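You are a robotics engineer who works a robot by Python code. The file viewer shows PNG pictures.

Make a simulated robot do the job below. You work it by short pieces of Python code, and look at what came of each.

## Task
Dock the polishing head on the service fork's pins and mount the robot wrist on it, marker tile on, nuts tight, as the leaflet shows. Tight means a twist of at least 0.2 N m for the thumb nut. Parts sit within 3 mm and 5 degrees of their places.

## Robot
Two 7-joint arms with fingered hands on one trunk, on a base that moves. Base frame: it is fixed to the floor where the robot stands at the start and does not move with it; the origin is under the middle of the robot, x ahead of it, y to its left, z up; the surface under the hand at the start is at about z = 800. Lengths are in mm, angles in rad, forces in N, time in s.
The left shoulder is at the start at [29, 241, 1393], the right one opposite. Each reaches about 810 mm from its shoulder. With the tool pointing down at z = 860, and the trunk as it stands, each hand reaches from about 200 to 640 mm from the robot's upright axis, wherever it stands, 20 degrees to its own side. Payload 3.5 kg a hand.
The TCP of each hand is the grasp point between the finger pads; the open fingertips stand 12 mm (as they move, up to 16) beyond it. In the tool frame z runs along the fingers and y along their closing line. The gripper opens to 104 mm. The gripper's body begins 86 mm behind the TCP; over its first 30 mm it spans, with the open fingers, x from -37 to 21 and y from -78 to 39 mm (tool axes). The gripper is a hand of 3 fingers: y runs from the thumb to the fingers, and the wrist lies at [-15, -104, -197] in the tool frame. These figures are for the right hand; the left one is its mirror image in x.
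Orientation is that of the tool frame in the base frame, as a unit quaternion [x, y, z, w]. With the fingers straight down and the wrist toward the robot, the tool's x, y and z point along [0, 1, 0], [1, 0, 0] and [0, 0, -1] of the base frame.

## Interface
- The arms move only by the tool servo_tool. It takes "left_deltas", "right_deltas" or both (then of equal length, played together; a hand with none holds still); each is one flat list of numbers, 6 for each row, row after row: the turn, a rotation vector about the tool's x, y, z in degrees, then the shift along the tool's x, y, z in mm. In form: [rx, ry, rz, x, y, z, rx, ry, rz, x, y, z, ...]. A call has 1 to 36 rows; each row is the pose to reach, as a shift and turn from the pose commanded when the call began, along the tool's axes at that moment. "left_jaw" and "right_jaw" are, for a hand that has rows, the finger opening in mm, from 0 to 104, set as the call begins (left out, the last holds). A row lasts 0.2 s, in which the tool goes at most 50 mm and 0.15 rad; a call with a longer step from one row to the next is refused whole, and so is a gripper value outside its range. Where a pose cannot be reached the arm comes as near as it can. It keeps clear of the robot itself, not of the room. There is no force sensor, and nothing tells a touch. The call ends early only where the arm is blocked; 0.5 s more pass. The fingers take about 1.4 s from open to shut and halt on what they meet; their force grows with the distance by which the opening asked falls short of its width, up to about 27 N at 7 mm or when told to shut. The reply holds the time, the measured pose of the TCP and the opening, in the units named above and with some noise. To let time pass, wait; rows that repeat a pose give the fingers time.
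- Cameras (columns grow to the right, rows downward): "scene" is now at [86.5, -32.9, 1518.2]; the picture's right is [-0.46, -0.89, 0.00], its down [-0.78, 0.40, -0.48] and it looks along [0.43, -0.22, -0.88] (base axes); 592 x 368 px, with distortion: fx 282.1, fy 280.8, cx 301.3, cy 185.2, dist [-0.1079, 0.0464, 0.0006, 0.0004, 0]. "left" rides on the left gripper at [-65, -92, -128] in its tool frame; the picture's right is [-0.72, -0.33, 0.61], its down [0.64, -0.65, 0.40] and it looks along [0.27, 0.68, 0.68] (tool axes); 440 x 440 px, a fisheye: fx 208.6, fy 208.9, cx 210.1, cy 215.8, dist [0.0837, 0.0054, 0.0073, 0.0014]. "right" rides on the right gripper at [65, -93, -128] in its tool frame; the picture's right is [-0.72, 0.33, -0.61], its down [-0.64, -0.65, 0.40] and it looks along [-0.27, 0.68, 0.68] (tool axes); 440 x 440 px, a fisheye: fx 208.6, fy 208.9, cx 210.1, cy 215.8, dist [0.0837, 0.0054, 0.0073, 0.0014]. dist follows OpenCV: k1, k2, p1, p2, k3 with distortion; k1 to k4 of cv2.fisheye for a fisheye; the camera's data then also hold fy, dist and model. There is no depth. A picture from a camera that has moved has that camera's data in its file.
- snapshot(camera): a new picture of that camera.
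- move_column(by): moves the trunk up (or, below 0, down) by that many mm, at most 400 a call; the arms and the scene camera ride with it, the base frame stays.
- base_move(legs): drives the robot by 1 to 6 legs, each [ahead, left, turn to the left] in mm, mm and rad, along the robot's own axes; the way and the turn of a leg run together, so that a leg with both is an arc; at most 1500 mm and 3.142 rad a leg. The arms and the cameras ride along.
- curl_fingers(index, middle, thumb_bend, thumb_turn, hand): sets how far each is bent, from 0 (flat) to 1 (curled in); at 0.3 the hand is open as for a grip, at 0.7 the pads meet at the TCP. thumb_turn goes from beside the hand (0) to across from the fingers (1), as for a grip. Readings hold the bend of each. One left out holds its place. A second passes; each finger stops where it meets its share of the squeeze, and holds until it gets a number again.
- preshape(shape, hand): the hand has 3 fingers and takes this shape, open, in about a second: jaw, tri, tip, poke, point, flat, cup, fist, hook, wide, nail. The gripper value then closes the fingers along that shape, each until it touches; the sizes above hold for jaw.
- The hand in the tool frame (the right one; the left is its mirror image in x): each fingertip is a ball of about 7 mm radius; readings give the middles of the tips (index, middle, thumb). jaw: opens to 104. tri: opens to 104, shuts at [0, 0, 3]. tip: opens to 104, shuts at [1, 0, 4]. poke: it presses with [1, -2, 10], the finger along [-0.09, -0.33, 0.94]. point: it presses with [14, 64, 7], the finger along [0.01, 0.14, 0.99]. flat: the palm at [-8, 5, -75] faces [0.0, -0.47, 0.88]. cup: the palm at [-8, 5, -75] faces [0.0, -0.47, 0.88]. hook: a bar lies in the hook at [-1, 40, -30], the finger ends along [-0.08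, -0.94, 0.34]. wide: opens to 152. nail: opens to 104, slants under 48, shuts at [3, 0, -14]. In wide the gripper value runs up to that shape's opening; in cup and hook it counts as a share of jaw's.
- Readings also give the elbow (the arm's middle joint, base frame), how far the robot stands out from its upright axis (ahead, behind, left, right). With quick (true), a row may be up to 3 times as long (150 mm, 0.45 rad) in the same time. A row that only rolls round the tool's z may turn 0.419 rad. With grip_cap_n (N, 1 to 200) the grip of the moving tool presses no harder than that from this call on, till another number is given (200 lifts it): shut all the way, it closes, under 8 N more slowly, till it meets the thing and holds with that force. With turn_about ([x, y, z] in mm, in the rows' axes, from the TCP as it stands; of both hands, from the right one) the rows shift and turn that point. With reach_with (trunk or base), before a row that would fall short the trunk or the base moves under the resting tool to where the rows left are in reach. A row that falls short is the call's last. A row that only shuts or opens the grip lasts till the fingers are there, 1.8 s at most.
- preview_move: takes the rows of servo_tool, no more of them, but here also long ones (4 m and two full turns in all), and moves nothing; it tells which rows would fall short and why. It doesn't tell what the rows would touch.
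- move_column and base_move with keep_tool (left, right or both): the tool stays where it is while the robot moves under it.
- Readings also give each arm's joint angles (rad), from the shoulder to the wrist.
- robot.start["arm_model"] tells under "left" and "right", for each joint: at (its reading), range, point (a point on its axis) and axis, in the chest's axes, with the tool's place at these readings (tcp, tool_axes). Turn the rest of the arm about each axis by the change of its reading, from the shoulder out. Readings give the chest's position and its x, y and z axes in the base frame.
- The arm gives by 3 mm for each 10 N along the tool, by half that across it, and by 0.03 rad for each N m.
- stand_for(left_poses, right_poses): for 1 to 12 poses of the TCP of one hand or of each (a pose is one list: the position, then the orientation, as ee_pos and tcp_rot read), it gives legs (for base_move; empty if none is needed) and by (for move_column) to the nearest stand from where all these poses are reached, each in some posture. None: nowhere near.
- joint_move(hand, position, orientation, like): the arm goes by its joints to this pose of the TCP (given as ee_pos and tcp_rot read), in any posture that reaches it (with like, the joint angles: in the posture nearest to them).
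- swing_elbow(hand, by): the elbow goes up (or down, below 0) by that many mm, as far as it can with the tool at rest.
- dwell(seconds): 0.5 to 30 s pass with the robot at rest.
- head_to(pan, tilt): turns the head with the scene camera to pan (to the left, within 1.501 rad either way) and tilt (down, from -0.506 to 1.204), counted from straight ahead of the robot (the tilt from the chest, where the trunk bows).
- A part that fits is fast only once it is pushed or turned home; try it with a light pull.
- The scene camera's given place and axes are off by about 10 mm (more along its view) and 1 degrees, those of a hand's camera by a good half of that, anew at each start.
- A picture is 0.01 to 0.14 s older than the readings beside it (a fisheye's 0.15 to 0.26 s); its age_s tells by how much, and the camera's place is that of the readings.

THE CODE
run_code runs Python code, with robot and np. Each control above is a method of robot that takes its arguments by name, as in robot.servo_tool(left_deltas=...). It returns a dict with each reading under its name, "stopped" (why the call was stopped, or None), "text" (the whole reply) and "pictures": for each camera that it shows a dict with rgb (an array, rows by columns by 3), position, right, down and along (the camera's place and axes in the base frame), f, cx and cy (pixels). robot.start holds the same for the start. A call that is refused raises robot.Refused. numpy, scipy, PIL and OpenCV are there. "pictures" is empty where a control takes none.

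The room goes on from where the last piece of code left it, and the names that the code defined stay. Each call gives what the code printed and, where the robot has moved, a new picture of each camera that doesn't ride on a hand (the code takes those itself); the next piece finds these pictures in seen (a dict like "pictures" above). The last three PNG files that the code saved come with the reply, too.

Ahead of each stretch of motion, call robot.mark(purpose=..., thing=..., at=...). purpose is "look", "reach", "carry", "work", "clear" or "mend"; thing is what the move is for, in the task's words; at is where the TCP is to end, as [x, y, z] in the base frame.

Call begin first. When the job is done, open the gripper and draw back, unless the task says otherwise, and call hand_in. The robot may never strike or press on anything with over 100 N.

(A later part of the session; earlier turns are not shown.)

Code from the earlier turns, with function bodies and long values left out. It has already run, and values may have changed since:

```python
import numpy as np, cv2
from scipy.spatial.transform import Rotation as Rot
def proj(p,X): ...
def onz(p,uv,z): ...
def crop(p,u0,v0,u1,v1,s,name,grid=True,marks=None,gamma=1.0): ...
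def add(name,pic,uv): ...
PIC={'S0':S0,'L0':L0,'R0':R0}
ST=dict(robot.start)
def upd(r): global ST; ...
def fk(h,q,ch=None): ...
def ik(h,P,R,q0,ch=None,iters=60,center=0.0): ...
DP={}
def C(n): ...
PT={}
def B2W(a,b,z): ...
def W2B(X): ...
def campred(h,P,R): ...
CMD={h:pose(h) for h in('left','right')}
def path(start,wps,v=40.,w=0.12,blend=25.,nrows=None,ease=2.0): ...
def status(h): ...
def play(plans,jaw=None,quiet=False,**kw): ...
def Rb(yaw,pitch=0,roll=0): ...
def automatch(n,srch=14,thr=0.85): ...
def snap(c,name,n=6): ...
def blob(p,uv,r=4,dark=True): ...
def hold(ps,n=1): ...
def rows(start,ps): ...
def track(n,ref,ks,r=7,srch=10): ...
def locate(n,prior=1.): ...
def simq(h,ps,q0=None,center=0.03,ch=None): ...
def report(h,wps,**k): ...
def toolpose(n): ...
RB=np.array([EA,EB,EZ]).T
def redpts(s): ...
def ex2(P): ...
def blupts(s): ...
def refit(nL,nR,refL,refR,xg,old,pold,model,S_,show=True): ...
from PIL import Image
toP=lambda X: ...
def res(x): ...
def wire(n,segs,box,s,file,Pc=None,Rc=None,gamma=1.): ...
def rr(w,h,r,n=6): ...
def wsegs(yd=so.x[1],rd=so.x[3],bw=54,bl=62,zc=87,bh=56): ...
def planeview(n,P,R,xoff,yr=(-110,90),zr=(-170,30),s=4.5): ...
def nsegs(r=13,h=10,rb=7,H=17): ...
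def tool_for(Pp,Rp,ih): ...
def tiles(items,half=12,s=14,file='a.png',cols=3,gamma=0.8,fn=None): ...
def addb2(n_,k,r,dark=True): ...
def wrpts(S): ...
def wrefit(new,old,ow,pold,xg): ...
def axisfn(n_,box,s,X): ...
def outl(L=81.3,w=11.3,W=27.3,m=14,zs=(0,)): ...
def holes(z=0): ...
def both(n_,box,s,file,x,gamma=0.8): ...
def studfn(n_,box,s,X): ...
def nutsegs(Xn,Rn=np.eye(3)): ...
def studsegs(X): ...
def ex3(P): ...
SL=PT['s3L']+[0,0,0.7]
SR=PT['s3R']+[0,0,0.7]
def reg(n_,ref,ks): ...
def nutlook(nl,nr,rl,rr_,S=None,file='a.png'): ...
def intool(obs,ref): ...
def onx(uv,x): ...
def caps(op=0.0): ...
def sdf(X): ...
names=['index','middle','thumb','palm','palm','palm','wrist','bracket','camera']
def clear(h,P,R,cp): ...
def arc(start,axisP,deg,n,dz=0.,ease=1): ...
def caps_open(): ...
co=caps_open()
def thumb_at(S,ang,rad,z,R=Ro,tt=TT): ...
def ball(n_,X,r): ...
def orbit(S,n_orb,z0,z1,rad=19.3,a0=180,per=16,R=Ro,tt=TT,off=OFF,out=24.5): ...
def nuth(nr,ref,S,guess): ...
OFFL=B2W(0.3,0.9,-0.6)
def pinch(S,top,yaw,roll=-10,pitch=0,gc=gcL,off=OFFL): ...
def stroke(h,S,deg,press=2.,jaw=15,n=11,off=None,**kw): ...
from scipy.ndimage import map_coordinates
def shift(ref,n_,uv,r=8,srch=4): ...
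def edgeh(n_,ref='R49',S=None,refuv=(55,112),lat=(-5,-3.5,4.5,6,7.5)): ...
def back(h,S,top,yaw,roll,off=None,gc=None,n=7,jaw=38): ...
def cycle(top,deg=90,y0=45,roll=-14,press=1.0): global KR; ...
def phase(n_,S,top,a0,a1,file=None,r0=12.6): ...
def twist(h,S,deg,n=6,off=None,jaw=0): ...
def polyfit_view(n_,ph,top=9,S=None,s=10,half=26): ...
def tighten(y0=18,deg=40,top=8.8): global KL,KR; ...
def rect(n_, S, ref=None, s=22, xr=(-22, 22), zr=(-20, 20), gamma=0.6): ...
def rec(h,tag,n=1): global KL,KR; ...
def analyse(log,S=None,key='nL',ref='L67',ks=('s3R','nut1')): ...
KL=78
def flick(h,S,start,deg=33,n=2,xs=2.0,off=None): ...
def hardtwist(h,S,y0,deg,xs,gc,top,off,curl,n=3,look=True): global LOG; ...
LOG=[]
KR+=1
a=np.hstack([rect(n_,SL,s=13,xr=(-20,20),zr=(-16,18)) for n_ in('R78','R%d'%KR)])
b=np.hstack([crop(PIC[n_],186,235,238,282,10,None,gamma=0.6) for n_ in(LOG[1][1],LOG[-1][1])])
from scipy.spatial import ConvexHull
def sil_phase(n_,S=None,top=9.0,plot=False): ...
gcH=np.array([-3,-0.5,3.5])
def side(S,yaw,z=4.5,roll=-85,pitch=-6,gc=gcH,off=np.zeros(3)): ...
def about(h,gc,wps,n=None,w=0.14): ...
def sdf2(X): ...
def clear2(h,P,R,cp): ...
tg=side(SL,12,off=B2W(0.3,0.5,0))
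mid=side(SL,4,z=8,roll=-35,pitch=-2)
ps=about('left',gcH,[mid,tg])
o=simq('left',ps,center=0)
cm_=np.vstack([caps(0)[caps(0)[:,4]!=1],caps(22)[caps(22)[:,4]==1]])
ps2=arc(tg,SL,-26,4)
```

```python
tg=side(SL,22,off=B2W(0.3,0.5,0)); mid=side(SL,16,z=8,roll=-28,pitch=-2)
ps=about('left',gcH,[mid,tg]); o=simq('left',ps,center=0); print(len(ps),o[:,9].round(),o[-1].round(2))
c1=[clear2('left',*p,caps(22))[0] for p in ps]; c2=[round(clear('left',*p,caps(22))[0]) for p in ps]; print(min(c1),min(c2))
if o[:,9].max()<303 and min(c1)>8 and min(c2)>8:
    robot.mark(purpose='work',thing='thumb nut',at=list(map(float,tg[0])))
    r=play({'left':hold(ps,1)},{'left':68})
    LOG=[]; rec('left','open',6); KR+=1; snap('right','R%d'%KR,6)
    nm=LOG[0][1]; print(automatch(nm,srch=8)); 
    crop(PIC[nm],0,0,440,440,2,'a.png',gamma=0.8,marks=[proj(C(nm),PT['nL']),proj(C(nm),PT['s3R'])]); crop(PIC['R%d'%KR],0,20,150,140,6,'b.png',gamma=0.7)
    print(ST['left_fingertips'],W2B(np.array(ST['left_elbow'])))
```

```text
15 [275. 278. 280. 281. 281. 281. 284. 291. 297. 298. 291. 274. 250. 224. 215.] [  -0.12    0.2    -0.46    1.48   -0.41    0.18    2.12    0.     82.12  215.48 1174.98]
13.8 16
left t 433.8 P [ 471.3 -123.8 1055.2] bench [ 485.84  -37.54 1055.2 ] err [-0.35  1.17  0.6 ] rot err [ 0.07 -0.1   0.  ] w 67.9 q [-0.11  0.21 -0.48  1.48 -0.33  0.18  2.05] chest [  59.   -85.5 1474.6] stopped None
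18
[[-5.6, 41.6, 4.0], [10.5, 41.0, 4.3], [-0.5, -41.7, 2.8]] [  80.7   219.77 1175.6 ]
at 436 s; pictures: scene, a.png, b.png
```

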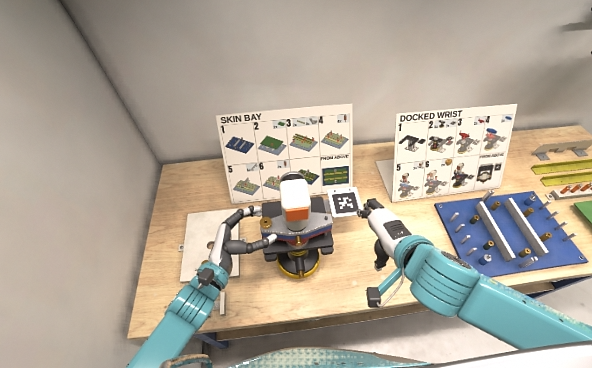

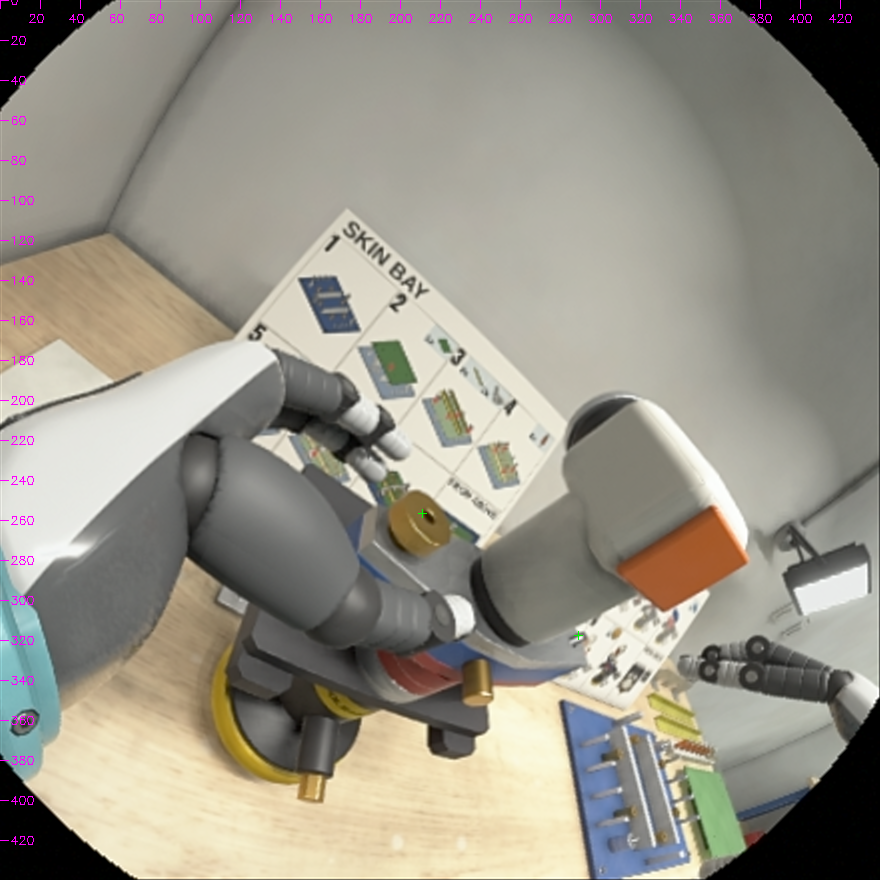

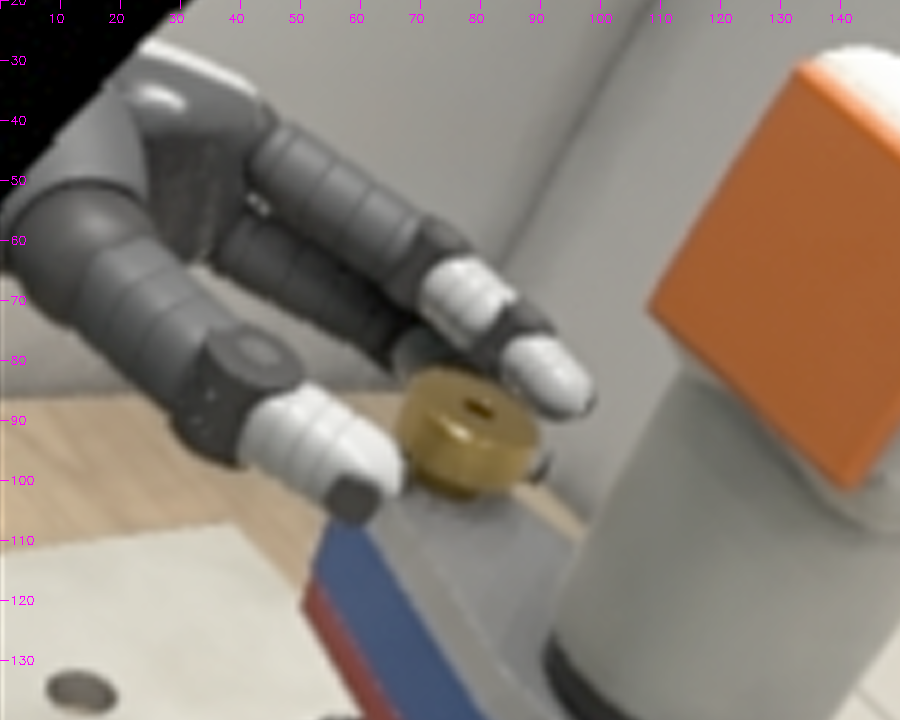

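```python
nm=LOG[0][1]; u=blob(PIC[nm],(214,258.5),4.5); print(u); add('nL',nm,u); locate(nm,3)
P,R=toolpose(nm); print('nut mid in tool',R.T@(SL+[0,0,4]-P),'shift',W2B(P-CMD['left'][0]),np.degrees(Rot.from_matrix(R@CMD['left'][1].T).as_rotvec()))
for f_ in ST['left_fingertips']: print(W2B(P+R@np.array(f_)-SL))
for f_ in [(-6,20,4),(0,-21,3)]: print('closed',W2B(P+R@np.array(f_)-SL))
print(sil_phase(nm))
rn='R%d'%KR; automatch(rn,srch=6); track(rn,'R54',['s3R'],r=5,srch=4); locate(rn,2)
a=wire(nm,nutsegs(SL+[0,0,9])+sum([ball(nm,P+R@np.array(f_),7) for f_ in ST['left_fingertips']],[]),(165,205,255,325),6,None,np.zeros(3),np.eye(3),gamma=0.7)
b=wire(rn,nutsegs(SL+[0,0,9])+sum([ball(rn,P+R@np.array(f_),7) for f_ in ST['left_fingertips']],[]),(35,55,110,125),720/70,None,np.zeros(3),np.eye(3),gamma=0.7)
Image.fromarray(np.hstack([a[:719],b[:719]])).save('a.png')
```

```text
(np.float64(214.17372041506354), np.float64(258.58260464031713))
L87 19 med 0.10 max 0.50 [ 0.1   0.04 -0.07] [ 1.59  2.39 -0.7 ]
nut mid in tool [-1.43 -1.38  4.61] shift [0.3  0.79 1.07] [ 0.1  -0.01  0.13]
[39.91 16.49  3.72]
[ 37.38  16.68 -12.2 ]
[-37.93 -13.4    7.44]
closed [20.06  8.38  6.36]
closed [-18.85  -5.8    4.77]
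(np.float64(29.2), np.float64(0.0111), np.float64(0.22), 159)
R80 15 med 0.09 max 0.33 [0.02 0.03 0.  ] [ 0.42 -1.4  -0.01]
at 436 s; pictures: a.png
```

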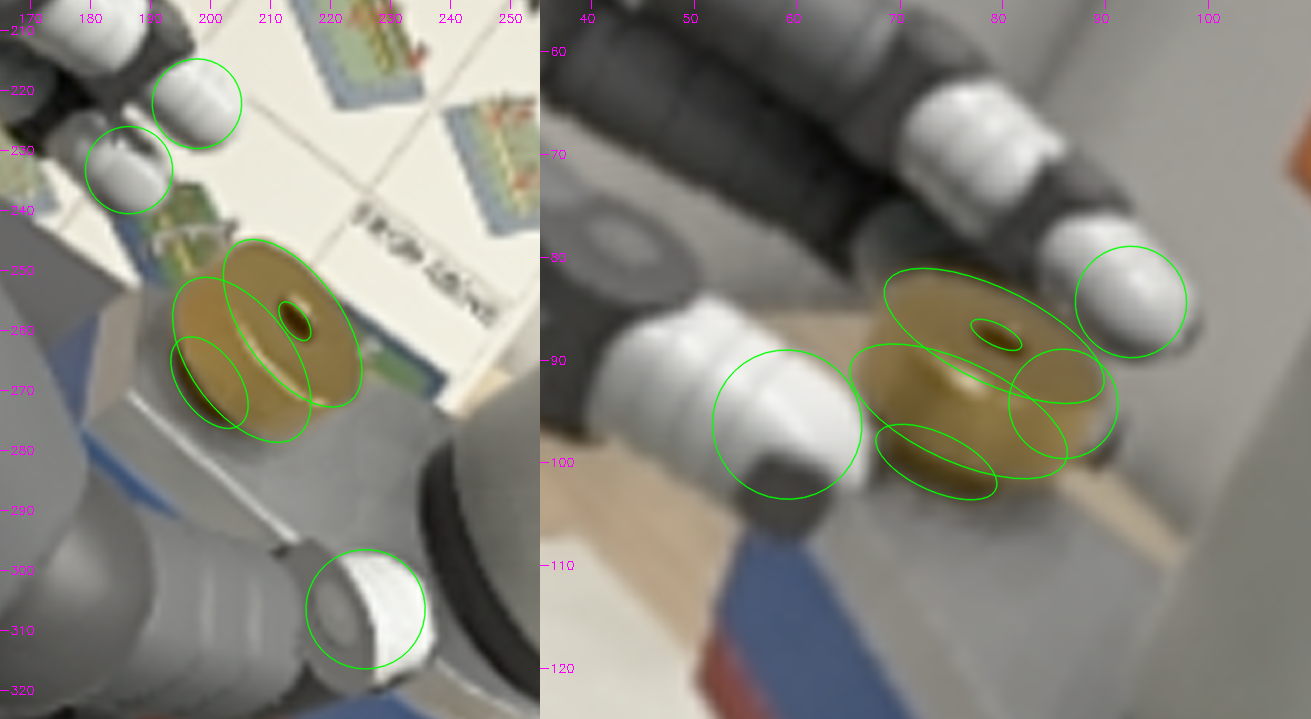

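```python
P,R=CMD['left']; play({'left':[(P+[0,0,-1.6]+R[:,2]*1.5,R)]},quiet=True)
r=upd(robot.curl_fingers(hand='left',index=0.76,thumb_bend=0.76)); rec('left','shut'); print(ST['left_fingertips'],ST['left_bend'])
P,R=CMD['left']; AX=P+R@np.array([-3,-0.5,3.2])
play({'left':arc(CMD['left'],AX,-13,2,ease=0.4)},quiet=True); rec('left','-13'); print(ST['left_fingertips'])
play({'left':arc(CMD['left'],AX,-13,2,ease=0.4)},quiet=True); rec('left','-26'); print(ST['left_fingertips'])
KR+=1; snap('right','R%d'%KR,2)
play({'left':[CMD['left']]*5},{'left':68},quiet=True); rec('left','free',6)
analyse(LOG,ref='L87',ks=())
for l in LOG: print((l[2][1].T@(l[3][0]-l[2][0])).round(1),sil_phase(l[1]))
a=np.hstack([crop(PIC[l[1]],175,225,245,300,5,None,gamma=0.7) for l in LOG[1:]])
Image.fromarray(a).save('a.png'); crop(PIC['R%d'%KR],20,50,120,125,8,'b.png',gamma=0.7)
```

```text
[[-7.8, 19.3, 2.9], [10.5, 41.0, 4.3], [-2.3, -16.0, 4.6]] [0.61, 0.44, 0.69, 1.0]
[[-7.5, 18.1, 2.6], [10.5, 41.0, 4.3], [-0.2, -14.7, 5.1]]
[[-7.5, 18.1, 2.6], [10.5, 41.0, 4.3], [0.2, -13.8, 4.2]]
open   L87 shift [-1.1  0.5 -0.7] rot cam [ 0.1  -0.01  0.13] read z 0.00 tips x [-5.6, 10.5, -0.5] y [41.6, 41.0, -41.7] ang [  22.   24. -161.] 0.99
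shut   L88 shift [-0.7 -2.6  0.8] rot cam [ 0.11 -0.02 -0.04] read z -0.12 tips x [-7.8, 10.5, -2.3] y [19.3, 41.0, -16.0] ang [  16.   19. -148.] 1.0
-13    L89 shift [-2.  -2.5  2.5] rot cam [-0.08  0.05  0.01] read z -0.15 tips x [-7.5, 10.5, -0.2] y [18.1, 41.0, -14.7] ang [  -1.    4. -154.] 1.0
-26    L90 shift [-2.1 -2.8  4.8] rot cam [-0.15  0.15  0.41] read z -0.00 tips x [-7.5, 10.5, 0.2] y [18.1, 41.0, -13.8] ang [ -21.  -12. -162.] 1.0
free   L91 shift [-0.8  0.3 -0.7] rot cam [0.03 0.13 0.11] read z -0.00 tips x [-6.0, 11.3, -0.2] y [40.8, 58.5, -43.3] ang [ -5.  -3. 176.] 0.99
[-0.5 -0.2 -1.3] (np.float64(29.2), np.float64(0.0111), np.float64(0.22), 159)
[ 1.1 -2.4  1.8] (np.float64(3.8), np.float64(0.0137), np.float64(0.264), 122)
[-1.7 -3.   2.1] (np.float64(12.7), np.float64(0.0151), np.float64(0.255), 119)
[-0.7 -2.3  4.9] (np.float64(23.7), np.float64(0.0114), np.float64(0.243), 125)
[ 0.8  0.6 -0.7] (np.float64(2.1), np.float64(0.0045), np.float64(0.213), 153)
at 445 s; pictures: scene, a.png, b.png
```

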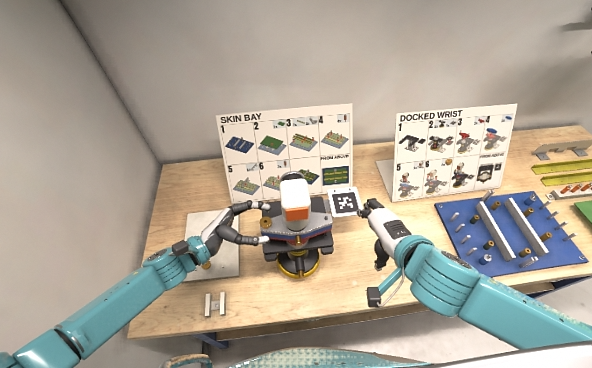

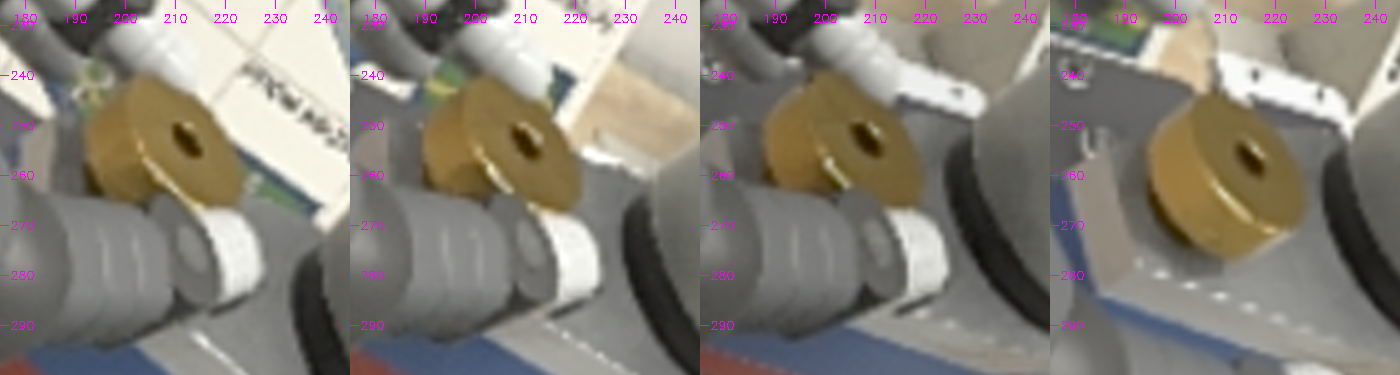

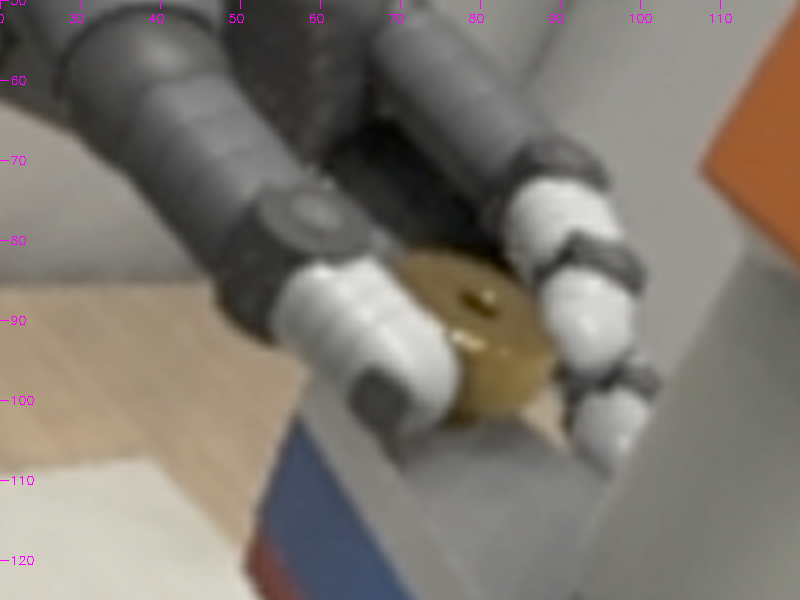

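```python
LOG=[]
P,R=CMD['left']; ps=arc(CMD['left'],AX,24,4); play({'left':ps},quiet=True)
r=upd(robot.curl_fingers(hand='left',index=0.76,thumb_bend=0.76)); rec('left','shut')
P,R=CMD['left']; st=(P-R[:,1]*4.5,R); ps=arc(st,AX,-24,3,ease=0.5); ps=[st]+[(P_-R_[:,2]*4.5*(i+1)/3,R_) for i,(P_,R_) in enumerate(ps)]
play({'left':ps},quiet=True,quick=True); rec('left','twist'); print(ST['left_fingertips'])
KR+=1; snap('right','R%d'%KR,2)
P,R=CMD['left']; play({'left':[(P+R[:,2]*2+R[:,1]*2,R)]+[(P+R[:,2]*4+R[:,1]*4.5,R)]*4},{'left':72},quiet=True); rec('left','free',6)
analyse(LOG,ref='L87',ks=())
for l in LOG: print((l[2][1].T@(l[3][0]-l[2][0])).round(1),sil_phase(l[1]))
a=np.hstack([crop(PIC[l[1]],175,225,245,300,6,None,gamma=0.7) for l in LOG])
Image.fromarray(a).save('a.png'); crop(PIC['R%d'%KR],20,50,120,125,8,'b.png',gamma=0.7)
```

```text
[[-6.8, 19.4, 3.0], [11.8, 40.8, 4.0], [1.1, -13.8, 5.2]]
shut   L92 shift [-1.5 -2.3 -0.7] rot cam [-0.34  0.13 -0.04] read z -0.04 tips x [-6.2, 11.8, -1.5] y [19.8, 40.8, -15.5] ang [  21.   20. -154.] 1.0
twist  L93 shift [-2.4  0.2  2.1] rot cam [-0.16  0.23  0.98] read z 0.59 tips x [-6.8, 11.8, 1.1] y [19.4, 40.8, -13.8] ang [  2.   0. 177.] 1.0
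free   L94 shift [-1.4  0.4 -0.5] rot cam [ 0.09  0.03 -0.07] read z -0.20 tips x [-5.6, 10.7, 0.0] y [43.5, 59.0, -45.4] ang [ -5.  -3. 174.] 0.99
[-1.  -2.6  0.1] (np.float64(29.9), np.float64(0.0036), np.float64(0.219), 108)
[-0.9 -0.3  3.1] (np.float64(9.6), np.float64(0.0116), np.float64(0.239), 114)
[-1.1  1.   0.7] (np.float64(23.2), np.float64(0.0079), np.float64(0.248), 163)
at 453 s; pictures: scene, a.png, b.png
```

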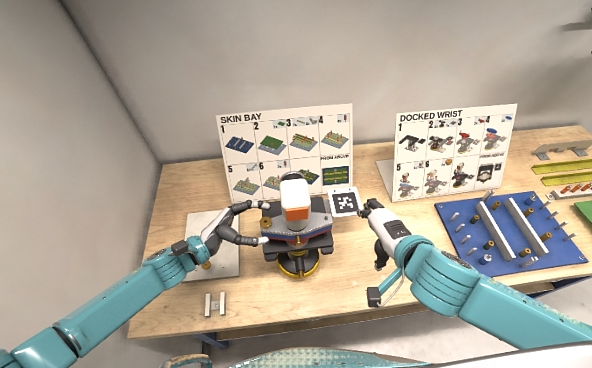

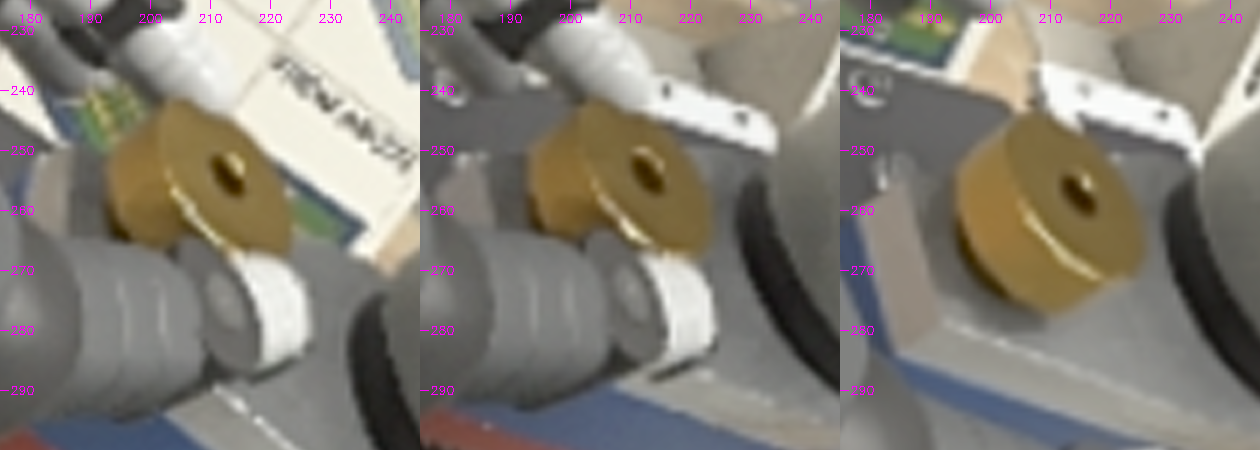

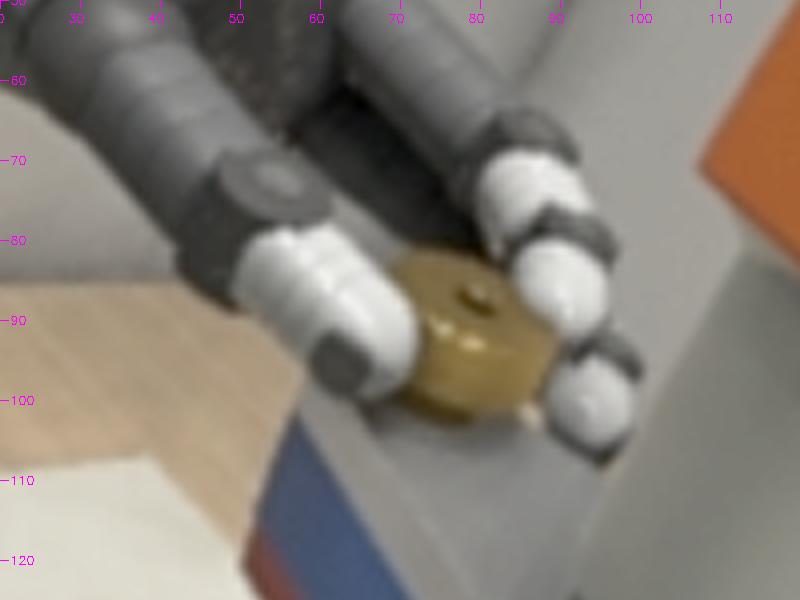

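```python
N1=PT['nut1'].copy(); print(W2B(N1))
P,R=CMD['left']
wpsL=[(P+B2W(0,45,4),Rb(8,-4,-75)),(B2W(497,90,1000),Rb(12,0,-35)),(N1+B2W(0,-1.8,70),Rb(2,0,-3)),(N1+B2W(0,-1.8,35),Rb(0))]
psL=report('left',wpsL,v=26,w=0.12,blend=25); print(simq('left',psL,center=0)[:,9].round(),min(clear2('left',*p,caps(24))[0] for p in psL))
RO3=(B2W(570,-305,1042),Rb(60,20)); c=campred('right',*RO3); print(W2B(c['position']),proj(c,SR),proj(c,SR+[0,0,30]))
psR=report('right',[(B2W(490,-310,1065),Rb(30,18)),RO3],v=22,w=0.1,blend=25)
print([round(clear2('right',*p,co)[0]) for p in psR])
print([W2B(campred('left',*p)['position']).round() for p in psL[-6:]])
```

```text
[499.39 156.59 834.82]
17 0 elbow b range 292.0 379.0 zmin 1215.0 q4max 1.71 q6min -0.67 err 0.0 end [ 0.76  0.59 -1.78  1.24 -0.02 -0.64  1.76] [ 272.  311. 1275.]
17 0.03 elbow b range 294.0 372.0 zmin 1217.0 q4max 1.71 q6min -0.68 err 0.0 end [ 0.51  0.59 -1.33  1.24 -0.01 -0.64  1.39] [ 229.  310. 1244.]
[292. 306. 321. 336. 351. 364. 373. 378. 379. 377. 371. 364. 354. 343. 328. 315. 311.] 17.0
[ 448.04 -384.73 1130.18] [125.44 122.56] [143.05  98.17]
12 0 elbow b range -569.0 -493.0 zmin 1243.0 q4max 2.28 q6min -1.06 err 0.0 end [ 1.41  0.69 -2.44  1.18  0.72  0.6   0.71] [ 331. -493. 1411.]
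12 0.03 elbow b range -569.0 -506.0 zmin 1243.0 q4max 2.28 q6min -1.06 err 0.0 end [ 1.31  0.76 -2.21  1.18  0.42  0.54  0.88] [ 315. -506. 1395.]
[62, 66, 70, 76, 80, 80, 76, 77, 84, 92, 97, 99]
[array([ 407.,   92., 1095.]), array([ 408.,   92., 1074.]), array([ 409.,   92., 1051.]), array([ 408.,   92., 1026.]), array([ 407.,   90., 1006.]), array([407.,  90., 999.])]
at 453 s; pictures: none, as the robot has not moved
```

```python
robot.mark(purpose='clear',thing='thumb nut',at=list(map(float,wpsL[0][0])))
print(W2B(np.array(ST['left_elbow'])))
r=upd(robot.swing_elbow(hand='left',by=-55)); print(r['stopped'],W2B(np.array(ST['left_elbow'])),ST['left_joint angles']); status('left')
psL=report('left',wpsL,v=26,w=0.12,blend=25); print(simq('left',psL,center=0)[:,9].round())
RO3=(B2W(545,-322,1042),Rb(42,18)); c=campred('right',*RO3); print(W2B(c['position']),proj(c,SR),proj(c,SR+[0,0,30]))
psR=report('right',[(B2W(480,-305,1065),Rb(24,17)),RO3],v=22,w=0.1,blend=25)
```

```text
[ 196.9   286.22 1215.9 ]
None [ 155.51  227.06 1183.3 ] [0.117, 0.234, -0.375, 1.213, -1.133, 0.738, 2.831]
left t 454.8 P [ 472.9 -125.9 1054. ] bench [ 487.79  -39.32 1054.  ] err [-0.71  0.18  1.08] rot err [ 0.21  0.1  -0.24] w 70.3 q [ 0.12  0.23 -0.38  1.21 -1.13  0.74  2.83] chest [  59.6  -86.3 1474.7] stopped None
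17 0 elbow b range 230.0 379.0 zmin 1183.0 q4max 1.71 q6min -0.67 err 0.0 end [ 0.99  0.5  -2.22  1.23 -0.02 -0.64  2.14] [ 313.  291. 1306.]
17 0.03 elbow b range 238.0 379.0 zmin 1185.0 q4max 1.71 q6min -0.67 err 0.0 end [ 0.62  0.6  -1.52  1.23 -0.02 -0.64  1.54] [ 247.  312. 1257.]
[230. 245. 266. 320. 353. 372. 378. 379. 377. 371. 363. 352. 340. 325. 308. 295. 291.]
[ 406.72 -358.03 1134.66] [110.97 115.31] [128.49  88.53]
10 0 elbow b range -564.0 -510.0 zmin 1242.0 q4max 2.28 q6min -1.07 err 0.0 end [ 1.12  0.99 -1.89  1.53  0.92  0.09  0.33] [ 259. -552. 1383.]
10 0.03 elbow b range -564.0 -510.0 zmin 1242.0 q4max 2.28 q6min -1.07 err 0.0 end [ 1.12  0.99 -1.89  1.53  0.9   0.09  0.35] [ 258. -552. 1383.]
at 455 s; pictures: scene
```

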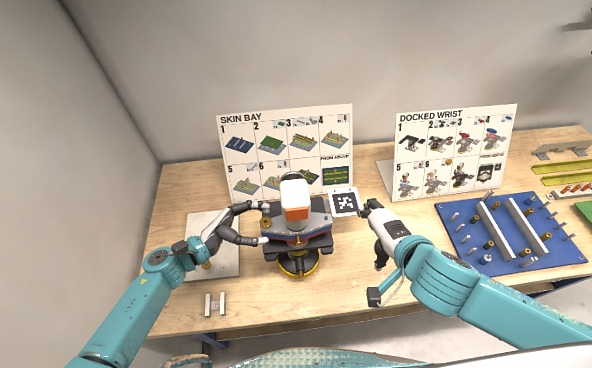

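```python
q0=np.array(ST['left_joint angles']); P,R=CMD['left']
ret=(P+B2W(-6,38,6),Rb(4,-5,-80)); qr,e,ea=ik('left',*ret,q0); print(qr.round(2),e)
pre=(N1+B2W(0,-1.8,35),Rb(0)); pre2=(N1+B2W(0,-1.8,70),Rb(0))
qt,e,ea=ik('left',*pre2,np.array([0.04,0.12,-0.35,1.35,-0.15,-0.8,0.46])); print(qt.round(2),e,W2B(fk('left',qt)[2][3]))
wp=[ret]
for u in np.linspace(0,1,9)[1:]:
    o=fk('left',qr+(qt-qr)*u); wp.append((o[0],o[1])); print(W2B(o[0]).round(),W2B(o[1][:,2]).round(2),W2B(o[2][3]).round())
wp[-1]=pre2; wp.append(pre)
psL=path(CMD['left'],wp,v=28,w=0.125,blend=18); o=simq('left',psL,center=0); print(len(psL),o[:,9].round(),o[-1].round(2))
print([clear2('left',*p,caps(24))[0] for p in psL][:8],[round(clear('left',*p,caps(24))[0]) for p in psL][:8])
```

```text
[-0.02  0.33 -0.35  1.44 -1.2   0.55  2.92] 0.00010768200798254749
[ 0.05  0.25 -0.31  1.41  0.03 -0.77  0.38] 3.991109515862575e-05 [ 134.13  233.1  1181.74]
[ 517.   19. 1062.] [ 0.23 -0.94 -0.27] [ 116.  253. 1185.]
[ 547.   46. 1055.] [ 0.4  -0.84 -0.38] [ 119.  250. 1184.]
[ 567.   75. 1040.] [ 0.51 -0.69 -0.51] [ 121.  247. 1184.]
[ 577.  104. 1016.] [ 0.55 -0.53 -0.65] [ 124.  244. 1183.]
[574. 129. 987.] [ 0.5  -0.36 -0.79] [ 126.  242. 1183.]
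[559. 147. 956.] [ 0.37 -0.22 -0.9 ] [ 129.  239. 1182.]
[533. 155. 927.] [ 0.19 -0.1  -0.98] [ 132.  236. 1182.]
[499. 155. 905.] [-0. -0. -1.] [ 134.  233. 1182.]
20 [231. 247. 250. 240. 230. 222. 218. 221. 280. 295. 306. 313. 319. 323. 327. 329. 331. 326. 314. 309.] [   0.51    0.58   -1.32    1.23   -0.01   -0.63    1.38    0.    228.27  309.33 1243.51]
[np.float64(16.4), np.float64(19.7), np.float64(28.0), np.float64(28.1), np.float64(35.6), np.float64(46.1), np.float64(59.6), np.float64(74.5)] [48, 68, 79, 81, 89, 101, 116, 134]
at 455 s; pictures: none, as the robot has not moved
```

```python
ret=(P+B2W(-6,52,8),Rb(6,-5,-78))
psl=path(CMD['left'],[ret],v=16,w=0.1,ease=1.5); print(simq('left',psl,center=0)[-1].round(2))
robot.mark(purpose='clear',thing='thumb nut',at=list(map(float,ret[0])))
r=play({'left':psl}); print(W2B(np.array(ST['left_elbow'])))
robot.mark(purpose='reach',thing='thumb nut',at=list(map(float,N1+B2W(0,-1.8,-1.5))))
pre2=(N1+B2W(0,-1.8,55),Rb(0)); qt,e,ea=ik('left',*pre2,np.array([0.04,0.12,-0.35,1.35,-0.15,-0.8,0.46]))
r=upd(robot.joint_move(hand='left',position=list(map(float,pre2[0])),orientation=list(map(float,Rot.from_matrix(pre2[1]).as_quat())),like=list(map(float,qt))))
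CMD['left']=pre2; status('left'); print(W2B(np.array(ST['left_elbow'])),r['stopped'])
KL+=1; nm='L%d'%KL; snap('left',nm); print(automatch(nm,srch=8))
crop(PIC[nm],0,0,440,440,2,'a.png',gamma=0.8,marks=[proj(C(nm),N1)])
```

```text
[  -0.04    0.38   -0.36    1.5    -1.23    0.5     2.98    0.    107.1   268.88 1189.79]
left t 456.5 P [ 478.4  -73.2 1061.9] bench [ 483.78   13.52 1061.9 ] err [1.39 0.65 0.98] rot err [ 0.07 -0.14  0.25] w 70.3 q [-0.04  0.38 -0.35  1.51 -1.25  0.5   2.98] chest [  59.9  -86.2 1474.5] stopped None
[ 106.06  265.95 1187.9 ]
left t 459.7 P [519.2  61.8 889.1] bench [499.78 153.64 889.1 ] err [ 0.18 -1.21 -0.72] rot err [-0.16  0.01 -0.09] w 70.3 q [ 0.07  0.23 -0.31  1.34  0.02 -0.71  0.38] chest [  59.6  -86.1 1474.8] stopped None
[ 139.21  227.25 1180.3 ] None
7
at 461 s; pictures: scene, a.png
```

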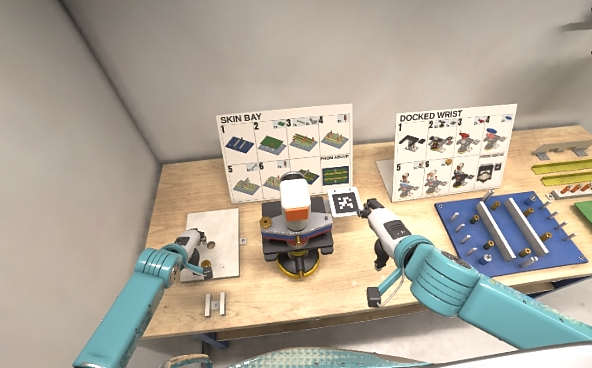

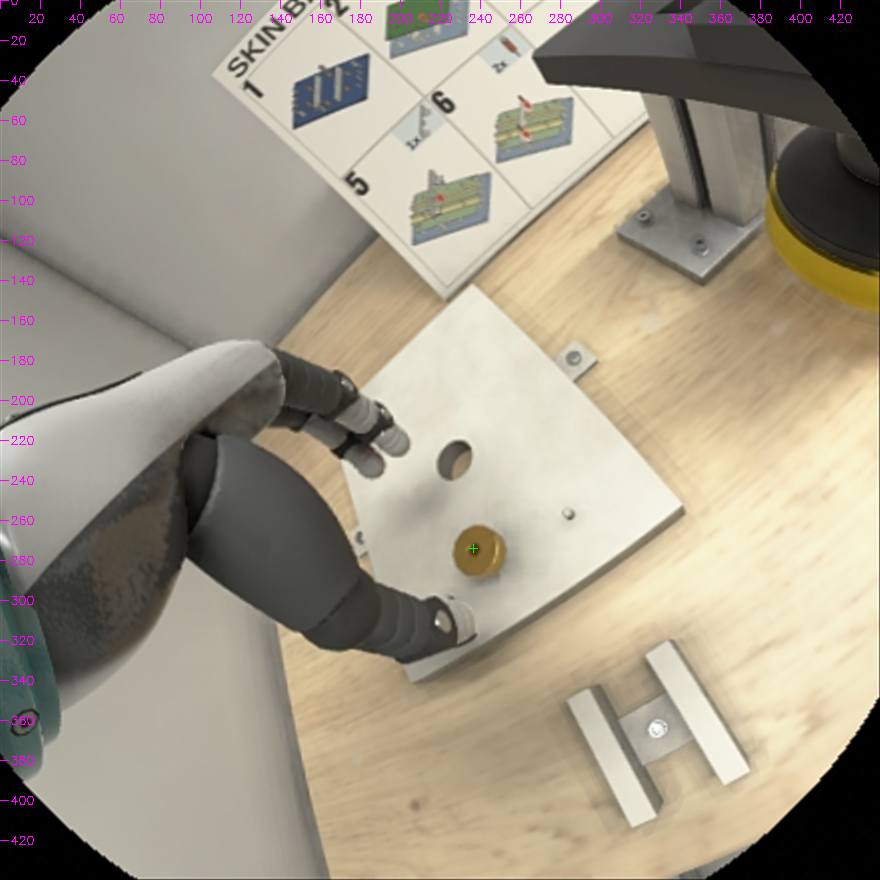

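```python
addb2(nm,'nut1',4); locate(nm,2)
for n_,uv in [('L44',(241.5,309.5)),('L62',(184,388.5)),('L62',(218,376.5)),(nm,(284,257))]: print(n_,W2B(onz(C(n_),uv,818)).round())
P,R=toolpose(nm); d=P-CMD['left'][0]; print(W2B(d))
GL=N1+B2W(0.3,-1.8,-2.0)-0.7*d*[1,1,0]-[0,0,d[2]*0.7]
psR=path(CMD['right'],[(B2W(480,-305,1065),Rb(24,17)),RO3],v=22,w=0.1,blend=25)
psL=path(CMD['left'],[(GL,Rb(0))],nrows=7,ease=2)
r=play({'left':hold(psL,len(psR)-len(psL)+1),'right':hold(psR,1)},{'left':42,'right':60})
print(W2B(np.array(ST['right_elbow'])))
KL+=1; nm='L%d'%KL; snap('left',nm); print(automatch(nm,srch=8)); u=blob(PIC[nm],tuple(proj(C(nm),N1)),5); add('nut1',nm,u); locate(nm,2)
P,R=toolpose(nm); print('nut top in tool',R.T@(N1-P),u)
wire(nm,nsegs(),(160,195,270,325),6,'a.png',N1,np.eye(3),gamma=0.7)
KR+=1; snap('right','R%d'%KR,8); print(automatch('R%d'%KR,srch=8)); crop(PIC['R%d'%KR],0,0,440,440,2,'b.png',gamma=0.8)
```

```text
L95 nut1 [0.52 0.55]
L95 8 med 0.02 max 0.09 [-0.  -0.1 -0. ] [ 0.11 -0.14  0.61]
L44 [492. 190. 818.]
L62 [492. 191. 818.]
L62 [491. 111. 818.]
L95 [492. 110. 818.]
[-0.4  -1.18  0.56]
left t 465.0 P [520.7  62.9 832.7] bench [501.06 154.99 832.7 ] err [ 0.96 -0.82  0.27] rot err [-0.16  0.01  0.07] w 42.5 q [ 0.15  0.17 -0.32  1.   -0.02 -0.47  0.38] chest [  59.8  -86.  1474.8] stopped None
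right t 465.0 P [ 480.2 -415.6 1042.5] bench [ 546.77 -323.04 1042.5 ] err [ 1.56 -1.34  0.5 ] rot err [ 0.09 -0.41 -0.05] w 59.0 q [ 1.12  0.99 -1.9   1.52  0.89  0.1   0.37] chest [  59.8  -86.  1474.8] stopped None
[ 259.21 -552.76 1383.4 ]
4
L96 5 med 0.03 max 0.07 [-0.05 -0.11 -0.03] [0.09 0.01 1.43]
nut top in tool [ 1.79 -0.49 -1.79] (np.float64(201.6365422396857), np.float64(260.94807746281225))
23
at 465 s; pictures: scene, a.png, b.png
```

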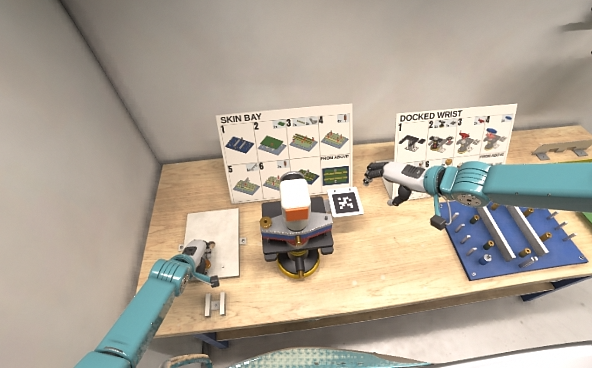

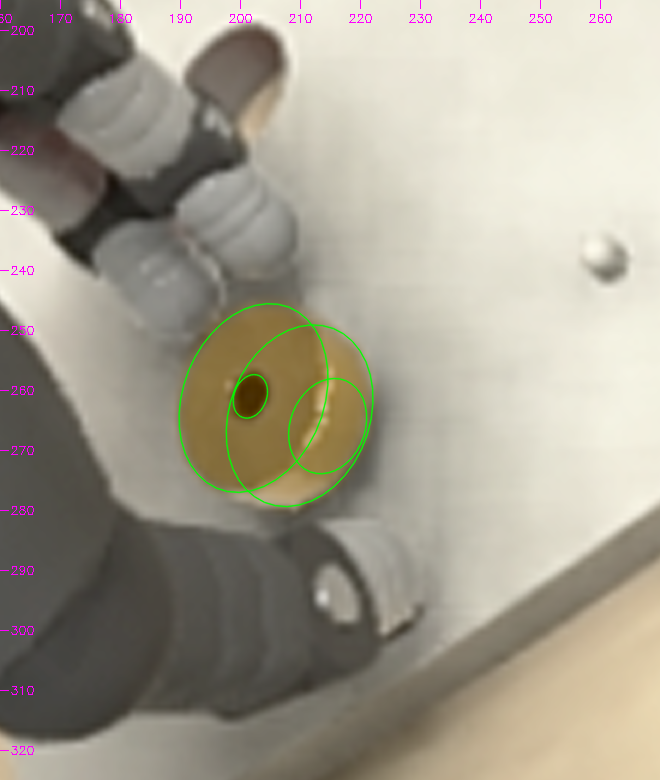

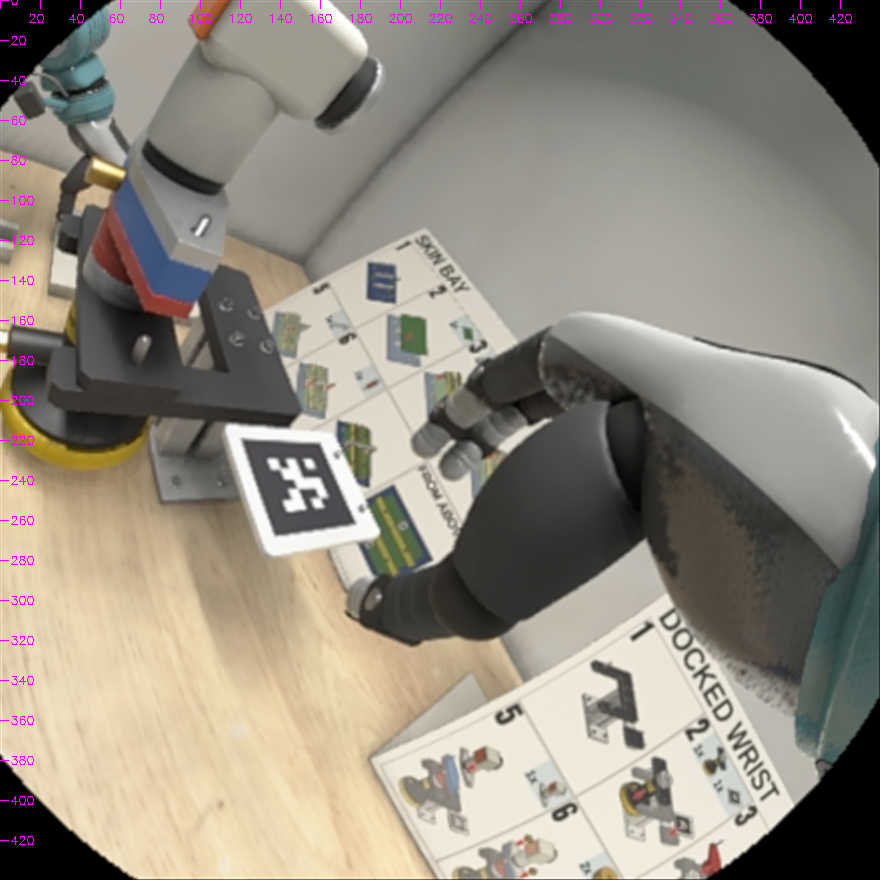

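```python
r=play({'left':[CMD['left']]},{'left':0},grip_cap_n=10)
KL+=1; nm='L%d'%KL; snap('left',nm); automatch(nm,srch=8); DP[nm]=DP['L96'].copy(); u=blob(PIC[nm],(202,262),5); P,R=toolpose(nm); nh2=R.T@(onz(C(nm),u,N1[2])-P); print(u,nh2,ST['left_fingertips'])
print([(y,round(clear('left',SR+[0,0,13]-Rb(y)@nh2,Rb(y),caps(3))[0]),clear('left',SR+[0,0,13]-Rb(y)@nh2,Rb(y),caps(3))[1]) for y in(25,20,15,10,5,0,-5,-10,-15,-20,-25,-30)])
Rn=Rb(8); Pn=SR+[0,0,17+8]-Rn@nh2
P0=CMD['left'][0]
wps=[(P0+[0,0,45],Rb(0)),(B2W(440,90,990),Rb(0,3)),(B2W(385,-20,1078),Rb(2,6)),(B2W(382,-150,1090),Rb(6,6)),(B2W(425,-190,1090),Rb(8,3)),(Pn+B2W(-12,-3,8),Rn),(Pn,Rn)]
psL=report('left',wps,v=32,w=0.1,blend=22); o=simq('left',psL,center=0); print(o[::3].round(2))
print([round(clear('left',*p,caps(0))[0]) for p in psL],[round(clear2('left',*p,caps(0))[0]) for p in psL])
print(robot.preview_move(left_deltas=rows(CMD['left'],psL))['text'])
```

```text
left t 466.9 P [520.6  63.1 832.8] bench [500.93 155.17 832.8 ] err [ 0.86 -0.62  0.37] rot err [-0.16  0.01  0.07] w 21.8 q [ 0.15  0.17 -0.32  1.   -0.02 -0.47  0.38] chest [  59.6  -86.  1474.8] stopped None
(np.float64(201.32201293759508), np.float64(261.3151636225266)) [ 2.23 -0.5  -1.68] [[-5.9, 17.4, 3.8], [11.2, 16.5, 3.5], [-0.1, -19.1, 2.4]]
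[(25, -1, 'palm'), (20, 0, 'palm'), (15, 2, 'palm'), (10, 5, 'palm'), (5, 7, 'palm'), (0, 9, 'palm'), (-5, 10, 'palm'), (-10, 9, 'palm'), (-15, 9, 'palm'), (-20, 8, 'palm'), (-25, 8, 'palm'), (-30, 7, 'palm')]
21 0 elbow b range 28.0 224.0 zmin 1175.0 q4max 2.15 q6min -1.54 err 0.0 end [ 0.35 -0.4  -0.79  1.32 -0.55 -1.47  0.96] [ 204.   30. 1228.]
21 0.03 elbow b range 34.0 228.0 zmin 1175.0 q4max 2.15 q6min -1.56 err 0.0 end [ 0.44 -0.33 -0.91  1.32 -0.41 -1.53  1.06] [ 227.   48. 1230.]
[[   0.14    0.18   -0.32    1.05   -0.02   -0.51    0.38    0.    159.19  211.83 1182.14]
 [  -0.03    0.21   -0.3     1.54   -0.06   -0.81    0.41    0.01  108.98  221.54 1177.03]
 [  -0.18    0.16   -0.34    1.92   -0.2    -1.05    0.44    0.     64.29  204.03 1175.47]
 [  -0.26    0.     -0.49    2.12   -0.45   -1.21    0.47    0.01   37.63  153.52 1177.27]
 [  -0.29   -0.19   -0.7     2.09   -0.75   -1.3     0.54    0.01   29.52   90.82 1188.49]
 [  -0.21   -0.4    -0.83    1.79   -0.96   -1.35    0.74    0.     55.62   29.22 1207.31]
 [   0.27   -0.4    -0.85    1.42   -0.61   -1.52    0.96    0.01  183.18   28.88 1219.73]]
[179, 172, 164, 155, 145, 141, 140, 129, 107, 87, 71, 56, 39, 30, 29, 25, 15, 16, 12, 7, 6] [98, 94, 86, 97, 111, 111, 98, 80, 58, 49, 61, 70, 68, 65, 67, 68, 57, 43, 31, 24, 21]
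left hand would fall short: row 13, 14, 15, 16, 17, 18, 19 (row 13: the arm would meet the robot's body; short by 26.0 mm and 0.017 rad; another posture of the arm reaches the last pose; with reach_with the robot looks for a place from which the rows are in reach)
left fingertips at the last pose, as now bent (base frame): [[465.0, -272.0, 1072.0], [465.0, -255.0, 1072.0], [429.0, -265.0, 1074.0]]
at 467 s; pictures: scene
```

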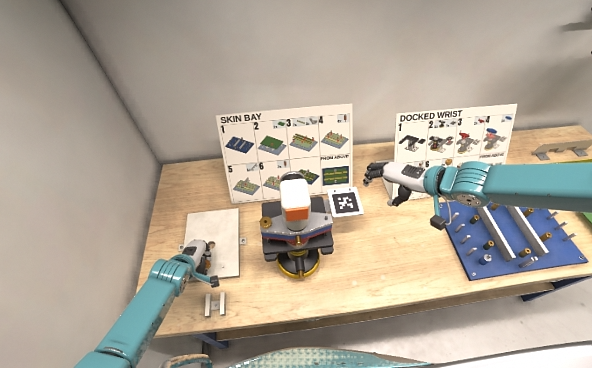

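```python
Rn=Rb(-6); Pn=SR+[0,0,17+8]-Rn@nh2
cands={
 'front':[(P0+[0,0,45],Rb(0)),(B2W(460,80,990),Rb(-15,0)),(B2W(400,-30,1078),Rb(-35,0)),(B2W(395,-150,1088),Rb(-35,0)),(B2W(435,-197,1088),Rb(-24,0)),(Pn+B2W(-14,-6,8),Rb(-11)),(Pn,Rn)],
 'front2':[(P0+[0,0,45],Rb(0)),(B2W(460,80,990),Rb(-20,0)),(B2W(405,-30,1078),Rb(-45,0)),(B2W(402,-150,1088),Rb(-45,0)),(B2W(438,-200,1088),Rb(-30,0)),(Pn+B2W(-14,-7,8),Rb(-14)),(Pn,Rn)],
 'top':[(P0+[0,0,45],Rb(0)),(B2W(490,70,1060),Rb(-5,4)),(B2W(480,-20,1200),Rb(-12,10)),(B2W(480,-190,1205),Rb(-12,8)),(Pn+B2W(0,-14,45),Rb(-8,2)),(Pn,Rn)]}
PS={}
for k,w_ in cands.items():
    ps=path(CMD['left'],w_,v=32,w=0.1,blend=20); PS[k]=ps; o=simq('left',ps,center=0)
    print(k,len(ps),o[-1].round(2),'elbow b',o[:,9].max().round(),'clear',min(round(clear('left',*p,caps(0))[0]) for p in ps[:-3]),[round(clear('left',*p,caps(0))[0]) for p in ps[-4:]])
    print(robot.preview_move(left_deltas=rows(CMD['left'],ps))['text'].split('\n')[0])
```

```text
front 22 [   0.3    -0.36   -0.74    1.41   -0.46   -1.36    0.67    0.    194.05   40.97 1217.52] elbow b 246.0 clear 9 [28, 22, 15, 12]
every row is in reach
front2 24 [   0.33   -0.34   -0.78    1.41   -0.42   -1.38    0.7     0.    201.17   47.6  1217.22] elbow b 262.0 clear 4 [27, 20, 14, 12]
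every row is in reach
top 25 [   0.32   -0.34   -0.77    1.41   -0.43   -1.38    0.69    0.    199.56   46.13 1217.25] elbow b 226.0 clear 31 [40, 32, 16, 12]
every row is in reach
at 467 s; pictures: scene
```

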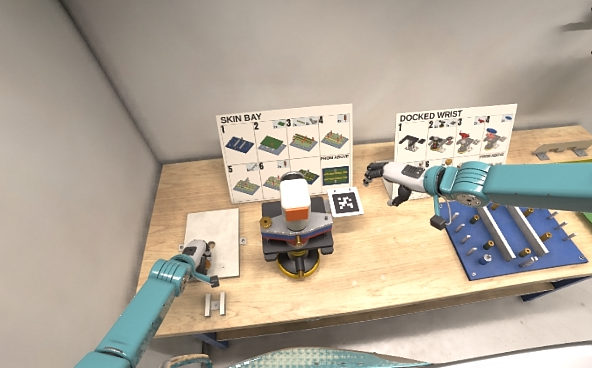

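```python
robot.mark(purpose='carry',thing='thumb nut',at=list(map(float,Pn+[0,0,-12])))
RREF='R%d'%KR
r=play({'left':hold(PS['top'],2)})
KL+=1; nl='L%d'%KL; snap('left',nl); KR+=1; nr='R%d'%KR; snap('right',nr)
print(automatch(nl,srch=8),automatch(nr,srch=8),ST['left_fingertips'])
locate(RREF,2); locate(nr,2)
crop(PIC[nl],0,0,440,440,2,'a.png',gamma=0.8); crop(PIC[nr],40,10,200,170,6,'b.png',gamma=0.7)
tiles([(RREF,SR),('L54',SR),('S25',SR)],half=11,s=16,fn=studfn,file='c.png')
```

```text
left t 472.6 P [ 447.6 -265.9 1076.3] bench [ 487.93 -181.58 1076.3 ] err [-0.31 -0.42  0.21] rot err [ 0.05 -0.25  0.04] w 18.6 q [ 0.9  -0.07 -1.48  1.41  0.25 -1.44  1.38] chest [  59.8  -86.1 1474.3] stopped None
10 23 [[-5.7, 16.1, 3.5], [10.6, 15.1, 4.4], [-0.9, -19.9, 2.7]]
R83 23 med 0.08 max 0.18 [-0.02  0.06 -0.32] [-1.79  0.63  0.3 ]
R84 23 med 0.06 max 0.26 [-0.02  0.06  0.09] [-0.42  0.83  0.15]
at 473 s; pictures: scene, a.png, b.png, c.png
```

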